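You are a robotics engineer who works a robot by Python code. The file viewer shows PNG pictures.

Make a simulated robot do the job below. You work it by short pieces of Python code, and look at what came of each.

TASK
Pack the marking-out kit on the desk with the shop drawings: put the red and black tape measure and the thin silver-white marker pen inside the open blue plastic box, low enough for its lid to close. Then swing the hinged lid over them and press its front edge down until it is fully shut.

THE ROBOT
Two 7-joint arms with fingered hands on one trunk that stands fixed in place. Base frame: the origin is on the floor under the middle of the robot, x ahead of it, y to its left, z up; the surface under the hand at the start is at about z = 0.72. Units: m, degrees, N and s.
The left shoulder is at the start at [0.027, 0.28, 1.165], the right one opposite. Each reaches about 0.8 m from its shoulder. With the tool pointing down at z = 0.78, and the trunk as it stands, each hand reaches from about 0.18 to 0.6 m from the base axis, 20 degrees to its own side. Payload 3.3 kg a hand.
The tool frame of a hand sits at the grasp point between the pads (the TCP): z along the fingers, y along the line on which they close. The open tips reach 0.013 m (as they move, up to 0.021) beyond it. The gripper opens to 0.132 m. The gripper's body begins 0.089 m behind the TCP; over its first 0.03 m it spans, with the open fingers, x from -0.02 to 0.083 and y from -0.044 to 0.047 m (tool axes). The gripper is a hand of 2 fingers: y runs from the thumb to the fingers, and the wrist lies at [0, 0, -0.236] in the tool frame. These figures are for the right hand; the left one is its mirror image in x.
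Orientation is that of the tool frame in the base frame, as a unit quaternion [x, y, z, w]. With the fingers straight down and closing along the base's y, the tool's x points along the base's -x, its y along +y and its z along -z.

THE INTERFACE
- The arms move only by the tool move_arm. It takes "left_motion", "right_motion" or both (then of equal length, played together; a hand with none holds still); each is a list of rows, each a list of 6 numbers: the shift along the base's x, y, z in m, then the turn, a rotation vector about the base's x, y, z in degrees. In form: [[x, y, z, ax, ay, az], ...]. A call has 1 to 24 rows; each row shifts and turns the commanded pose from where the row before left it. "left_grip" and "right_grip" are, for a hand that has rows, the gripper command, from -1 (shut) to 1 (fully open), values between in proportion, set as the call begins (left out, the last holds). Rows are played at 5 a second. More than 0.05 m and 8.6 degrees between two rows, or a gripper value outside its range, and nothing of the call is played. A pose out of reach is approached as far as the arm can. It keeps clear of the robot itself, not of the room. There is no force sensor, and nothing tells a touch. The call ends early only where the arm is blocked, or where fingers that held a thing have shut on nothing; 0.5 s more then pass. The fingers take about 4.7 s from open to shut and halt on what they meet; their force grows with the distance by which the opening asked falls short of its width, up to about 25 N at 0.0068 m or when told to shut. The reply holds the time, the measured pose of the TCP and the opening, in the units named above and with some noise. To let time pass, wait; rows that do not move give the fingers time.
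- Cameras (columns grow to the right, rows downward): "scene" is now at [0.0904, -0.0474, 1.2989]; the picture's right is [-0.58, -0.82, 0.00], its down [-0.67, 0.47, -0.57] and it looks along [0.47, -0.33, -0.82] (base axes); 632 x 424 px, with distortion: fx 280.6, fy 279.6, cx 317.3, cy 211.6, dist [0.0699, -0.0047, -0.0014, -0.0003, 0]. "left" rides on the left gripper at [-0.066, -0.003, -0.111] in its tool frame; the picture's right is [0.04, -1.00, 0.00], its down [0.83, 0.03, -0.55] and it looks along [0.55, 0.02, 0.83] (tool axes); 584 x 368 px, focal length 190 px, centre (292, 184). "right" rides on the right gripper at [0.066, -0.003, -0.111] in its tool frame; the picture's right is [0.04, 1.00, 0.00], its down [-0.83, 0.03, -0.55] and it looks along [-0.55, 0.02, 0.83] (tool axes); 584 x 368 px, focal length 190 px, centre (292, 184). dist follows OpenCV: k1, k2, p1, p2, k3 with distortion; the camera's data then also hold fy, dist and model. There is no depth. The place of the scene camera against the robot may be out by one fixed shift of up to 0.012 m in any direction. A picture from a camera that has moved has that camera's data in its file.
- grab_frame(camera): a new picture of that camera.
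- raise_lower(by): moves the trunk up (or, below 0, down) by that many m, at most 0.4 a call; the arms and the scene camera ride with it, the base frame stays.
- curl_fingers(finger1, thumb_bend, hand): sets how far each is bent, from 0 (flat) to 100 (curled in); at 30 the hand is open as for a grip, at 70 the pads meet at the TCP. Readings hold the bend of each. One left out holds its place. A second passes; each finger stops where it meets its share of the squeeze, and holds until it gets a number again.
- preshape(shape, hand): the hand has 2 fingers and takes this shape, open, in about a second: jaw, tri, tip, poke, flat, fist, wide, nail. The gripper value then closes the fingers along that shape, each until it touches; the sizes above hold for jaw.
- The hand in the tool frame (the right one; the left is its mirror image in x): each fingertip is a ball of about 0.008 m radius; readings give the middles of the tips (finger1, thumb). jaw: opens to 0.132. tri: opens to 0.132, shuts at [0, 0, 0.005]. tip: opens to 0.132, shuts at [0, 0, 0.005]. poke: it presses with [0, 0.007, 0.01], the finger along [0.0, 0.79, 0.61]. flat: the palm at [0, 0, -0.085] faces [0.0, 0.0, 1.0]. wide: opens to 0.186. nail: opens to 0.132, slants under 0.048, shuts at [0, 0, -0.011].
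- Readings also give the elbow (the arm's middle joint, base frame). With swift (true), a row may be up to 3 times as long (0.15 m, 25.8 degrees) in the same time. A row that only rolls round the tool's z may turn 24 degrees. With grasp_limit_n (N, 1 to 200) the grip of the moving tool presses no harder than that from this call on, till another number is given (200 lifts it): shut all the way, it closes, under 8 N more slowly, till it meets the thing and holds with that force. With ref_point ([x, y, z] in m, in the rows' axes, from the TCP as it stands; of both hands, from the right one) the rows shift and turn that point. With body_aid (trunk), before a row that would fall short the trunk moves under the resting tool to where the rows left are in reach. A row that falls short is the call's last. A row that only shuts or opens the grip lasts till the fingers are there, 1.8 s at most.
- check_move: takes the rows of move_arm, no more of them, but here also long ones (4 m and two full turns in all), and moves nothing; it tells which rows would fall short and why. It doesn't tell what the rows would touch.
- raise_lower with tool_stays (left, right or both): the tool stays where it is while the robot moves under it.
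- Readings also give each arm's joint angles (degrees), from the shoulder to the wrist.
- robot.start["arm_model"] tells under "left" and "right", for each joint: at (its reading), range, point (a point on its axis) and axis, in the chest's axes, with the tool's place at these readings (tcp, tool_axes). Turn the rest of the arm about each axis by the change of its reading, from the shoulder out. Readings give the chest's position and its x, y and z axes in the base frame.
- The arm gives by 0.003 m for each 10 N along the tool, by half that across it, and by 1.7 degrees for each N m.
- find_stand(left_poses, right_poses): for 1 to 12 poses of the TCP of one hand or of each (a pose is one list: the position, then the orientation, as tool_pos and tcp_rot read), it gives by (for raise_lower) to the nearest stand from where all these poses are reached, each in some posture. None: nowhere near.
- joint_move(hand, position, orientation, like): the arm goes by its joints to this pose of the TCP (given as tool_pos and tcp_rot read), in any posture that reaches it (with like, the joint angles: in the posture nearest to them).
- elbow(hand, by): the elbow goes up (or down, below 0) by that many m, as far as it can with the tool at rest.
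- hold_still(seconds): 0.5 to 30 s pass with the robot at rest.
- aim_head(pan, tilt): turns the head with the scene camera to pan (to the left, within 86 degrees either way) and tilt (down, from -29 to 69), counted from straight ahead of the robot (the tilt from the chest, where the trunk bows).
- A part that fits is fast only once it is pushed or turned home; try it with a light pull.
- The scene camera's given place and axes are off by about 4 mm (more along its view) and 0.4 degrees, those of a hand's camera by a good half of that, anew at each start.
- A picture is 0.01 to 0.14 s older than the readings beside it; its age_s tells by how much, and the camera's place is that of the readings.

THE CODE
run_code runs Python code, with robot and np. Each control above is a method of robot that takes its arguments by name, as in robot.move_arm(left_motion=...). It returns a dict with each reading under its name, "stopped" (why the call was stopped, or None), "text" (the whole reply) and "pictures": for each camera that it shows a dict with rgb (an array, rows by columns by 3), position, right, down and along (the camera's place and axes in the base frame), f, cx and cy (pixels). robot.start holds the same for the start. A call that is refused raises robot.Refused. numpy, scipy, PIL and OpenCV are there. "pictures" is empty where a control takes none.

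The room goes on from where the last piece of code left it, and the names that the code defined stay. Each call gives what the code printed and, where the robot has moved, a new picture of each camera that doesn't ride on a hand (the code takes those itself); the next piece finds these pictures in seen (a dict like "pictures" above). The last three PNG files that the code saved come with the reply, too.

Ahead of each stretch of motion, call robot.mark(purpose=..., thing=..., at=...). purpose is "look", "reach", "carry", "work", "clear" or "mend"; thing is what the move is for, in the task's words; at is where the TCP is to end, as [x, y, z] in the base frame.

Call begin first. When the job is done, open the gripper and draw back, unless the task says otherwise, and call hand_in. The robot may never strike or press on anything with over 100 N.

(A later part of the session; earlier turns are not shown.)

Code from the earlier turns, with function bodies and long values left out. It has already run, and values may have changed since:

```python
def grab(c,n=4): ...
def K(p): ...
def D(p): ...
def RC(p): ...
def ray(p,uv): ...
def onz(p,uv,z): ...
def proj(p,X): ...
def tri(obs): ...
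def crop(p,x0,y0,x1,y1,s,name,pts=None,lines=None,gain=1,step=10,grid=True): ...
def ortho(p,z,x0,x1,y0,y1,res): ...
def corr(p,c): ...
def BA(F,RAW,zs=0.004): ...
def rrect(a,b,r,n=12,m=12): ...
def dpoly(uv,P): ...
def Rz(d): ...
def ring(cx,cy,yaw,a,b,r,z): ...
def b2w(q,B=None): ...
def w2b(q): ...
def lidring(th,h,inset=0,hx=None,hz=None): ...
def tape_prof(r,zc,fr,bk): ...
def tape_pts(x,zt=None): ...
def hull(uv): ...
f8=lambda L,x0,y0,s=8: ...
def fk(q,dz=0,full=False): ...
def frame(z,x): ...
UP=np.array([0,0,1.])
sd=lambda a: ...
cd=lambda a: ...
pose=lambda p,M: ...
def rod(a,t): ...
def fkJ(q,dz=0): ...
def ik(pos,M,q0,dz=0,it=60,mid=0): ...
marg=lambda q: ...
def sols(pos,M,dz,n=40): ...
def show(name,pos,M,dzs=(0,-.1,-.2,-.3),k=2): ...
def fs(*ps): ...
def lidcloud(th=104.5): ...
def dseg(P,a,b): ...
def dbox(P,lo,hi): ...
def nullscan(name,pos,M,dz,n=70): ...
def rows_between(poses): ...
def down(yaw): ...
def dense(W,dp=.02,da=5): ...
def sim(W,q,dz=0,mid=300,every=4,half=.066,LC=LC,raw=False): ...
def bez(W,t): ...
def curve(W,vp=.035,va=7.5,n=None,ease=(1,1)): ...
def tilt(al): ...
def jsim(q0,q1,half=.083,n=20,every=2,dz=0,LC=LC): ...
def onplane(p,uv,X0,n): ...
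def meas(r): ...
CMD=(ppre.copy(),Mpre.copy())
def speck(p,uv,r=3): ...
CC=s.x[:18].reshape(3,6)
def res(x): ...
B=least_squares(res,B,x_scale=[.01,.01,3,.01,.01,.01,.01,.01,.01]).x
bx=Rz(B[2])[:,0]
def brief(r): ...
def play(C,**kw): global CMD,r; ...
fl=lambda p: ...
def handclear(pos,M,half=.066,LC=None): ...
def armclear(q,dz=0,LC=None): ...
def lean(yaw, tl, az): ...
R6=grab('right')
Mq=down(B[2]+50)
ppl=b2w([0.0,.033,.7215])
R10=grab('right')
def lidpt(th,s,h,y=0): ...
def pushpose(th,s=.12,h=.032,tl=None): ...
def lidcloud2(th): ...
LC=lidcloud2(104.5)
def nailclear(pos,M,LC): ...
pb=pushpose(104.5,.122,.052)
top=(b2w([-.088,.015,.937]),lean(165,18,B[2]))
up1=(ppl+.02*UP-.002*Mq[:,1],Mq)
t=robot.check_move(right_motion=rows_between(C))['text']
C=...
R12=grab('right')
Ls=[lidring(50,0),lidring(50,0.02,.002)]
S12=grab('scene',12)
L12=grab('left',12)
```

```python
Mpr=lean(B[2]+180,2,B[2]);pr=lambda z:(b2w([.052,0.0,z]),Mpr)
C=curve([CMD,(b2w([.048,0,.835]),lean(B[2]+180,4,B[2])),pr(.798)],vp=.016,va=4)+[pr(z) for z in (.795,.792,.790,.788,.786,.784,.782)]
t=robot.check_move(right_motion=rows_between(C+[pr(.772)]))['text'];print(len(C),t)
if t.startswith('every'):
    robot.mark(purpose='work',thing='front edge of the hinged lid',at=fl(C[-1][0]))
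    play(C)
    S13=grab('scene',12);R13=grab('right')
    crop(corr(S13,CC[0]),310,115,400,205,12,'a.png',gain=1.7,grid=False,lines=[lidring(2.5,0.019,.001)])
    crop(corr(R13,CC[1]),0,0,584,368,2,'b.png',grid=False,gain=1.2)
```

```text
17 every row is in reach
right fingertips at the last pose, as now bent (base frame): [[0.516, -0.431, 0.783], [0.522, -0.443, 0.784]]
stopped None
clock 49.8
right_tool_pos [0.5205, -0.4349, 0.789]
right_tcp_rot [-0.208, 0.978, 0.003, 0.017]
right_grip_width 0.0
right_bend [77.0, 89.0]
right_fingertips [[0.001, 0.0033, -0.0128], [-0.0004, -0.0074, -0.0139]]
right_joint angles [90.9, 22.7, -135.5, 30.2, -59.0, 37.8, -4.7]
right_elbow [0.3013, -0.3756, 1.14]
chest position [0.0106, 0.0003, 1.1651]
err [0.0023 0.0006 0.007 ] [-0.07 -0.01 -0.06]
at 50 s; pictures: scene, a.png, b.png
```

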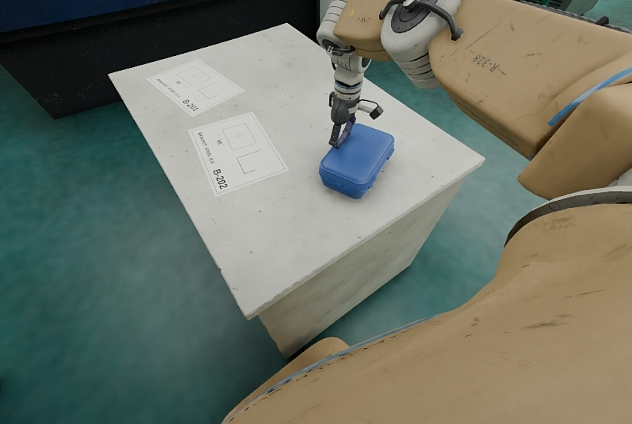

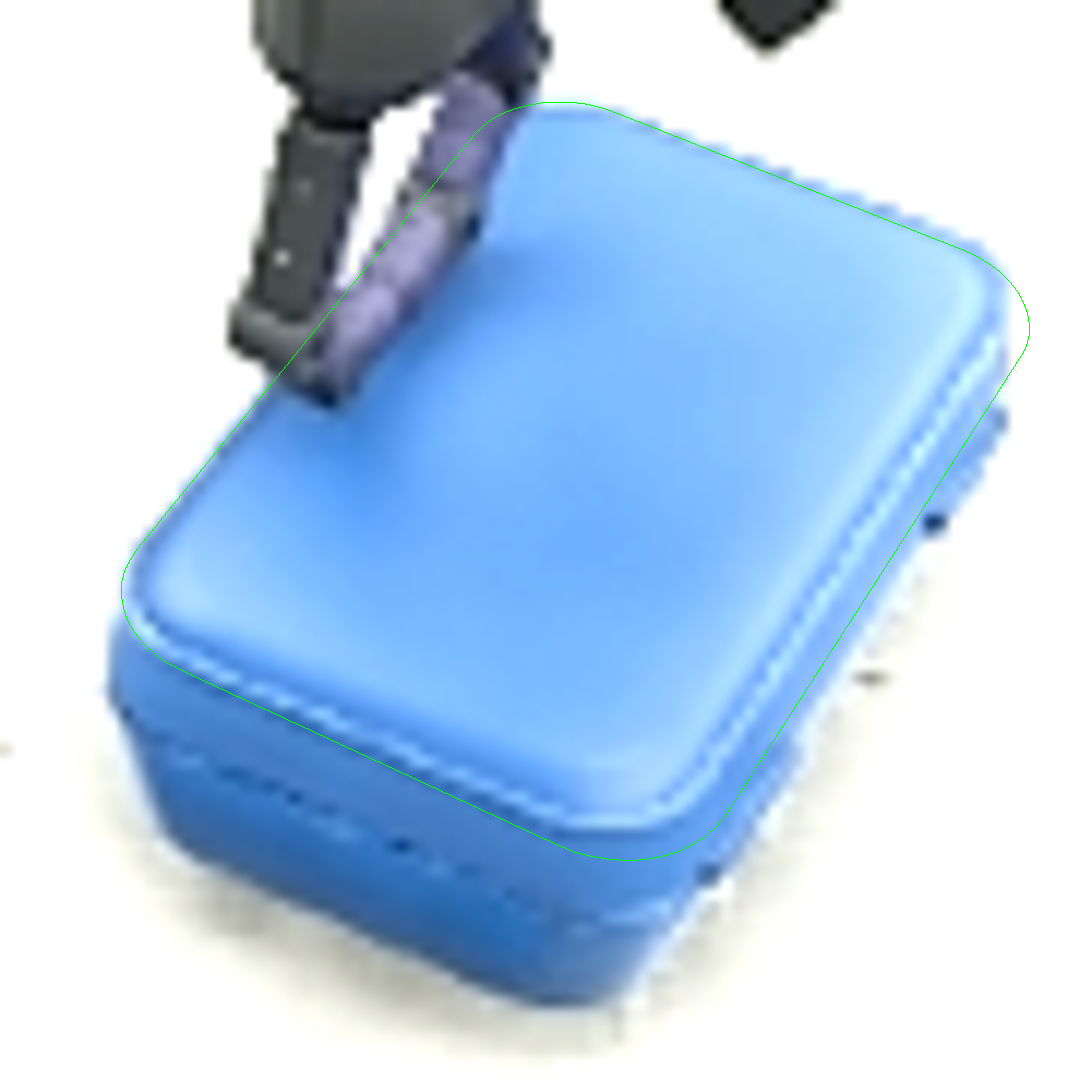

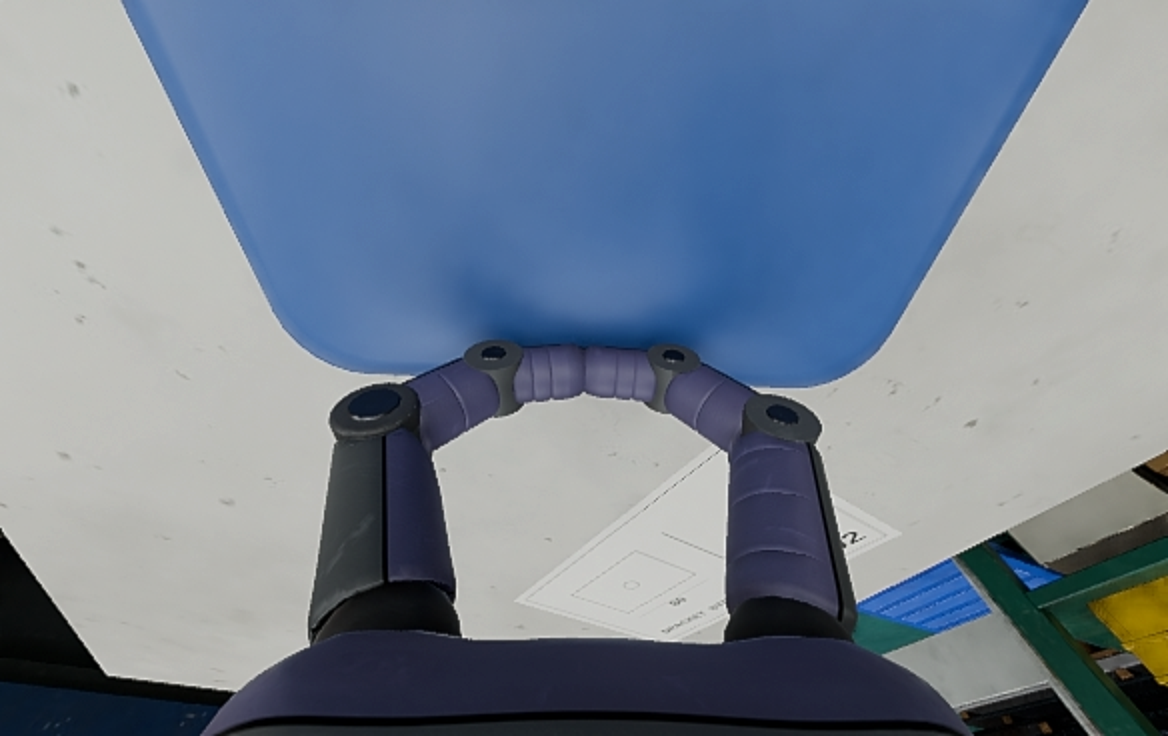

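```python
from scipy.ndimage import map_coordinates
def edge_pts(p,a,b,n=40,half=6):
    im=p['rgb'][...,0].astype(float);a=np.array(a,float);b=np.array(b,float);d=(b-a)/np.linalg.norm(b-a);nn=np.array([-d[1],d[0]]);out=[]
    ts=np.linspace(-half,half,121)
    for t in np.linspace(0,1,n):
        c=a+(b-a)*t;P=c+ts[:,None]*nn;v=map_coordinates(im,[P[:,1],P[:,0]],order=1);m=(v[:15].mean()+v[-15:].mean())/2
        k=np.where(np.diff(np.sign(v-m))!=0)[0]
        if len(k)==1 and abs(v[0]-v[-1])>50: k=k[0];out.append(P[k]+(P[k+1]-P[k])*(m-v[k])/(v[k+1]-v[k]))
    return np.array(out)
def plane(p,E):
    Dv=np.array([ray(p,e)[1] for e in E]);uu,ss,vt=np.linalg.svd(Dv);return vt[2],ss[2]/np.sqrt(len(E))*190
def lidangle(p,l,rr):
    E1,E2=edge_pts(p,*l),edge_pts(p,*rr);n1,r1=plane(p,E1);n2,r2=plane(p,E2);d=np.cross(n1,n2);d/=np.linalg.norm(d);d*=np.sign(d@bx)
    return 'pitch %.2f yaw %.2f'%(np.degrees(np.arcsin(d[2])),np.degrees(np.arctan2(d[1],d[0]))),len(E1),len(E2),round(r1,2),round(r2,2),[w2b(onz(p,e,.785)).round(4) for e in (E1[0],E1[-1],E2[0],E2[-1])]
print('before',lidangle(corr(R12,CC[1]),((175,93),(203,155)),((411,100),(379,162))))
print('press ',lidangle(corr(R13,CC[1]),((64,6),(133,146)),((540,6),(454,158))))
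Rq=corr(R6,CC[1])
l=proj(Rq,b2w([[-.04,B[4],B[6]],[.04,B[4],B[6]]]));rr=proj(Rq,b2w([[-.04,-B[4],B[6]],[.04,-B[4],B[6]]]))
print('rim   ',lidangle(Rq,l,rr))
```

```text
before ('pitch -0.30 yaw 23.93', 40, 40, np.float64(0.11), np.float64(0.08), [array([-0.0343, -0.104 ,  0.785 ]), array([ 0.0389, -0.1041,  0.785 ]), array([-0.038 ,  0.1039,  0.785 ]), array([0.0375, 0.1035, 0.785 ])])
press  ('pitch -0.22 yaw 24.03', 40, 40, np.float64(0.06), np.float64(0.04), [array([-0.0271, -0.1057,  0.785 ]), array([ 0.0405, -0.1055,  0.785 ]), array([-0.0355,  0.1066,  0.785 ]), array([0.0389, 0.1063, 0.785 ])])
rim    ('pitch -0.11 yaw 24.00', 5, 40, np.float64(0.11), np.float64(0.14), [array([-0.0018,  0.1067,  0.785 ]), array([0.0276, 0.1066, 0.785 ]), array([-0.0322, -0.0718,  0.785 ]), array([ 0.0361, -0.0721,  0.785 ])])
at 50 s; pictures: none, as the robot has not moved
```

```python
pend=(b2w([-.005,0,.905]),lean(B[2]+180,10,B[2]))
C=[CMD,pr(.79)]+curve([pr(.80),pr(.85),pend],vp=.02,va=4)
robot.mark(purpose='clear',thing='blue plastic box',at=fl(pend[0]))
play(C,right_grip=1)
```

```text
stopped None
clock 52.2
right_tool_pos [0.4667, -0.4572, 0.9058]
right_tcp_rot [-0.209, 0.974, 0.018, 0.084]
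right_grip_width 0.1316
right_bend [30.0, 29.0]
right_fingertips [[0.0002, 0.0756, 0.0046], [-0.0004, -0.0745, 0.0038]]
right_joint angles [113.9, 53.6, -117.9, 76.8, -72.8, 14.9, -0.6]
right_elbow [0.2112, -0.4992, 1.2268]
chest position [0.0129, -0.001, 1.1653]
err [0.0006 0.0016 0.0008] [-0.06  0.13  0.15]
at 52 s; pictures: scene
```

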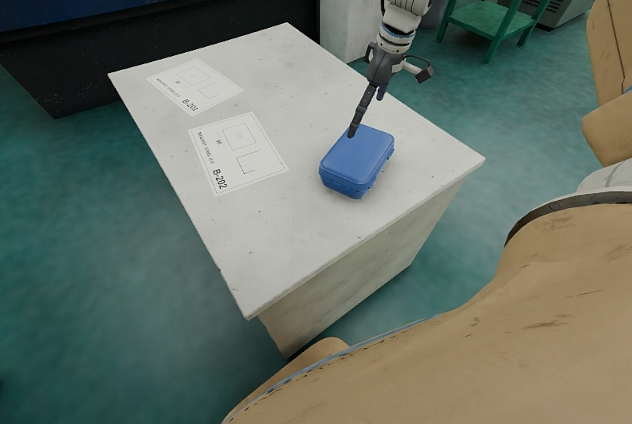

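```python
S14=grab('scene',8);R14=grab('right',6)
Rq=corr(R14,CC[1])
l=proj(Rq,b2w([[-.038,.104,.785],[.038,.104,.785]]));rr=proj(Rq,b2w([[-.038,-.104,.785],[.038,-.104,.785]]))
print('after',lidangle(Rq,l,rr))
crop(Rq,0,0,584,368,2,'a.png',grid=False,gain=1.2)
crop(corr(S14,CC[0]),310,115,400,205,10,'b.png',gain=1.5,grid=False)
crop(corr(S14,CC[0]),0,0,632,424,2,'c.png',grid=False)
```

```text
after ('pitch -0.29 yaw 24.00', 40, 40, np.float64(0.08), np.float64(0.09), [array([-0.0376,  0.1055,  0.785 ]), array([0.0384, 0.1053, 0.785 ]), array([-0.0382, -0.1034,  0.785 ]), array([ 0.0378, -0.1035,  0.785 ])])
at 52 s; pictures: a.png, b.png, c.png
```

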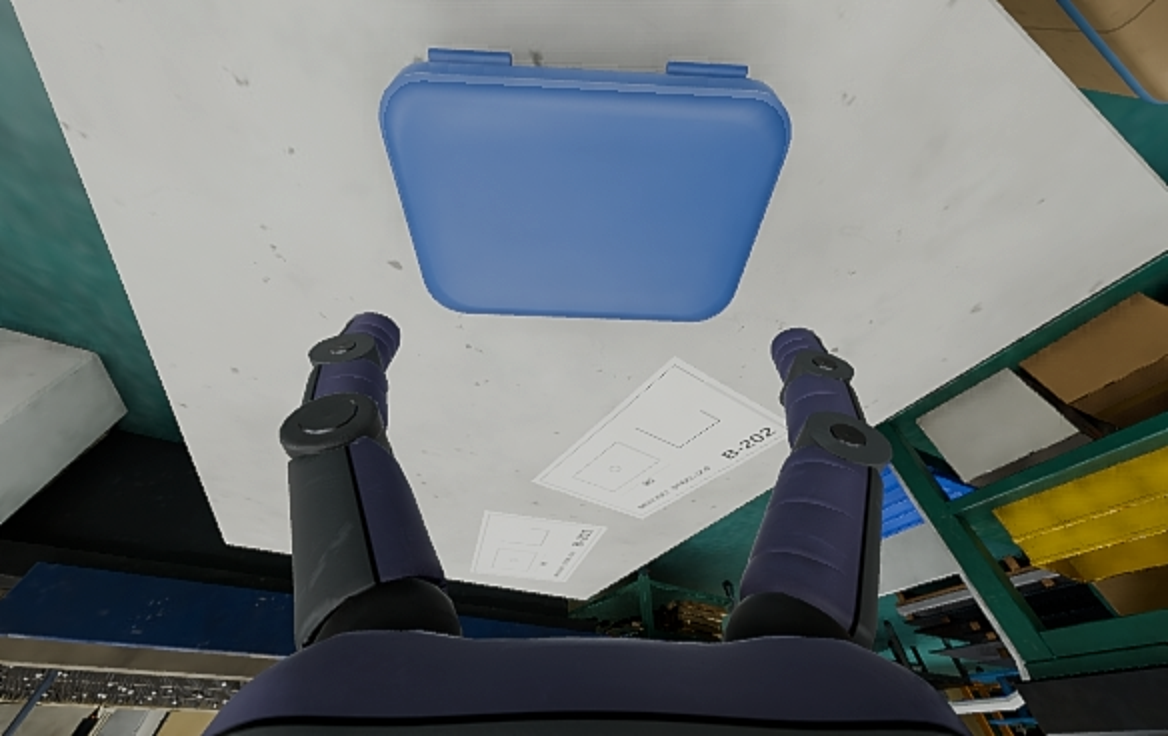

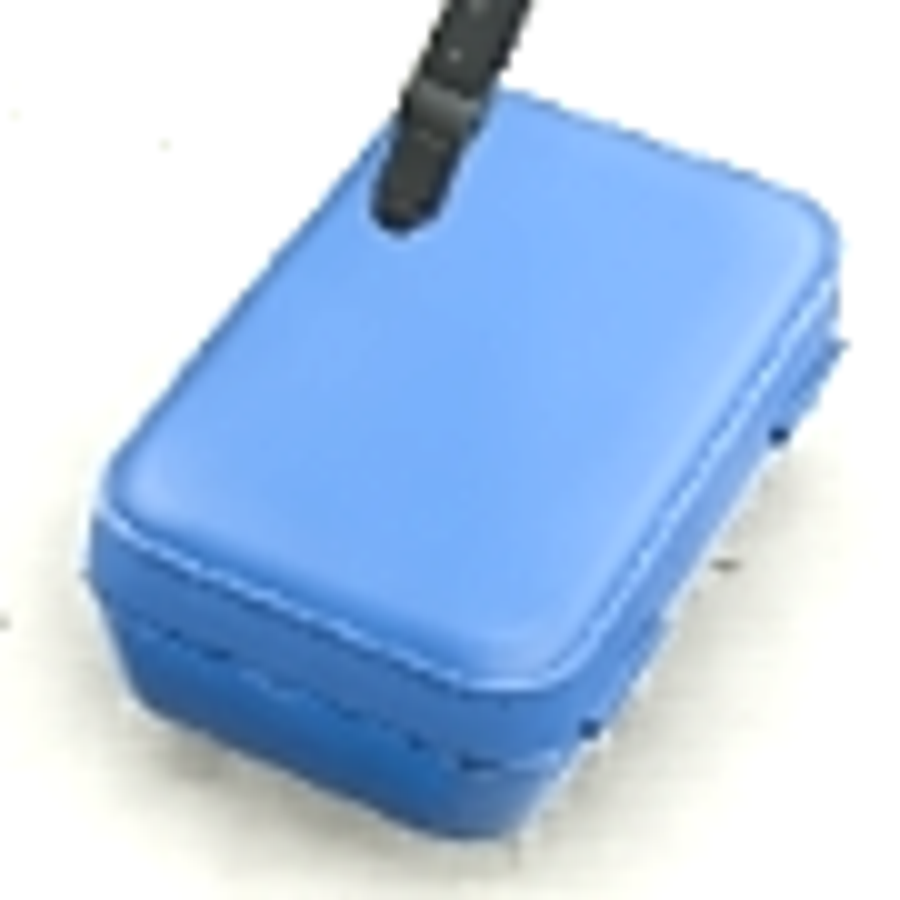

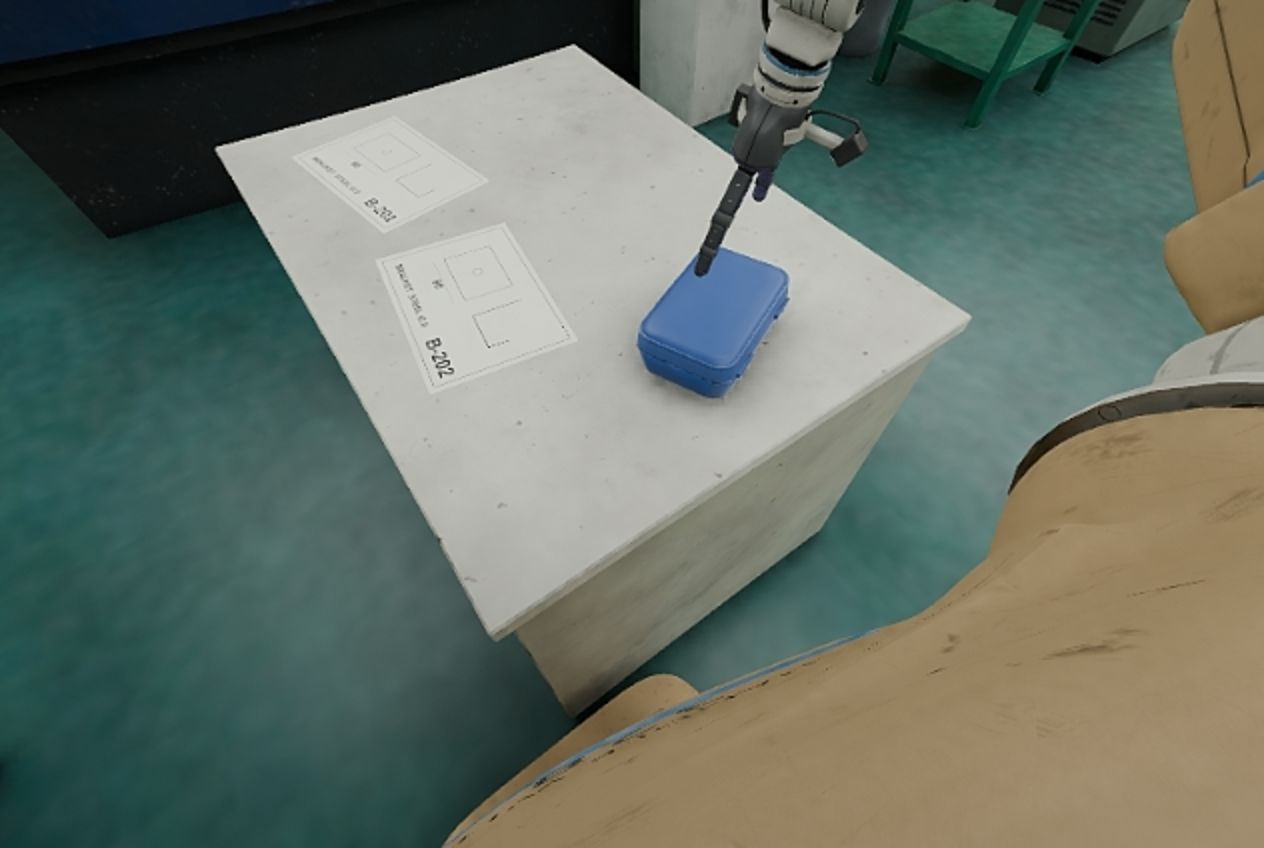

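Request:
hand_in()

```text
Handed in.
```

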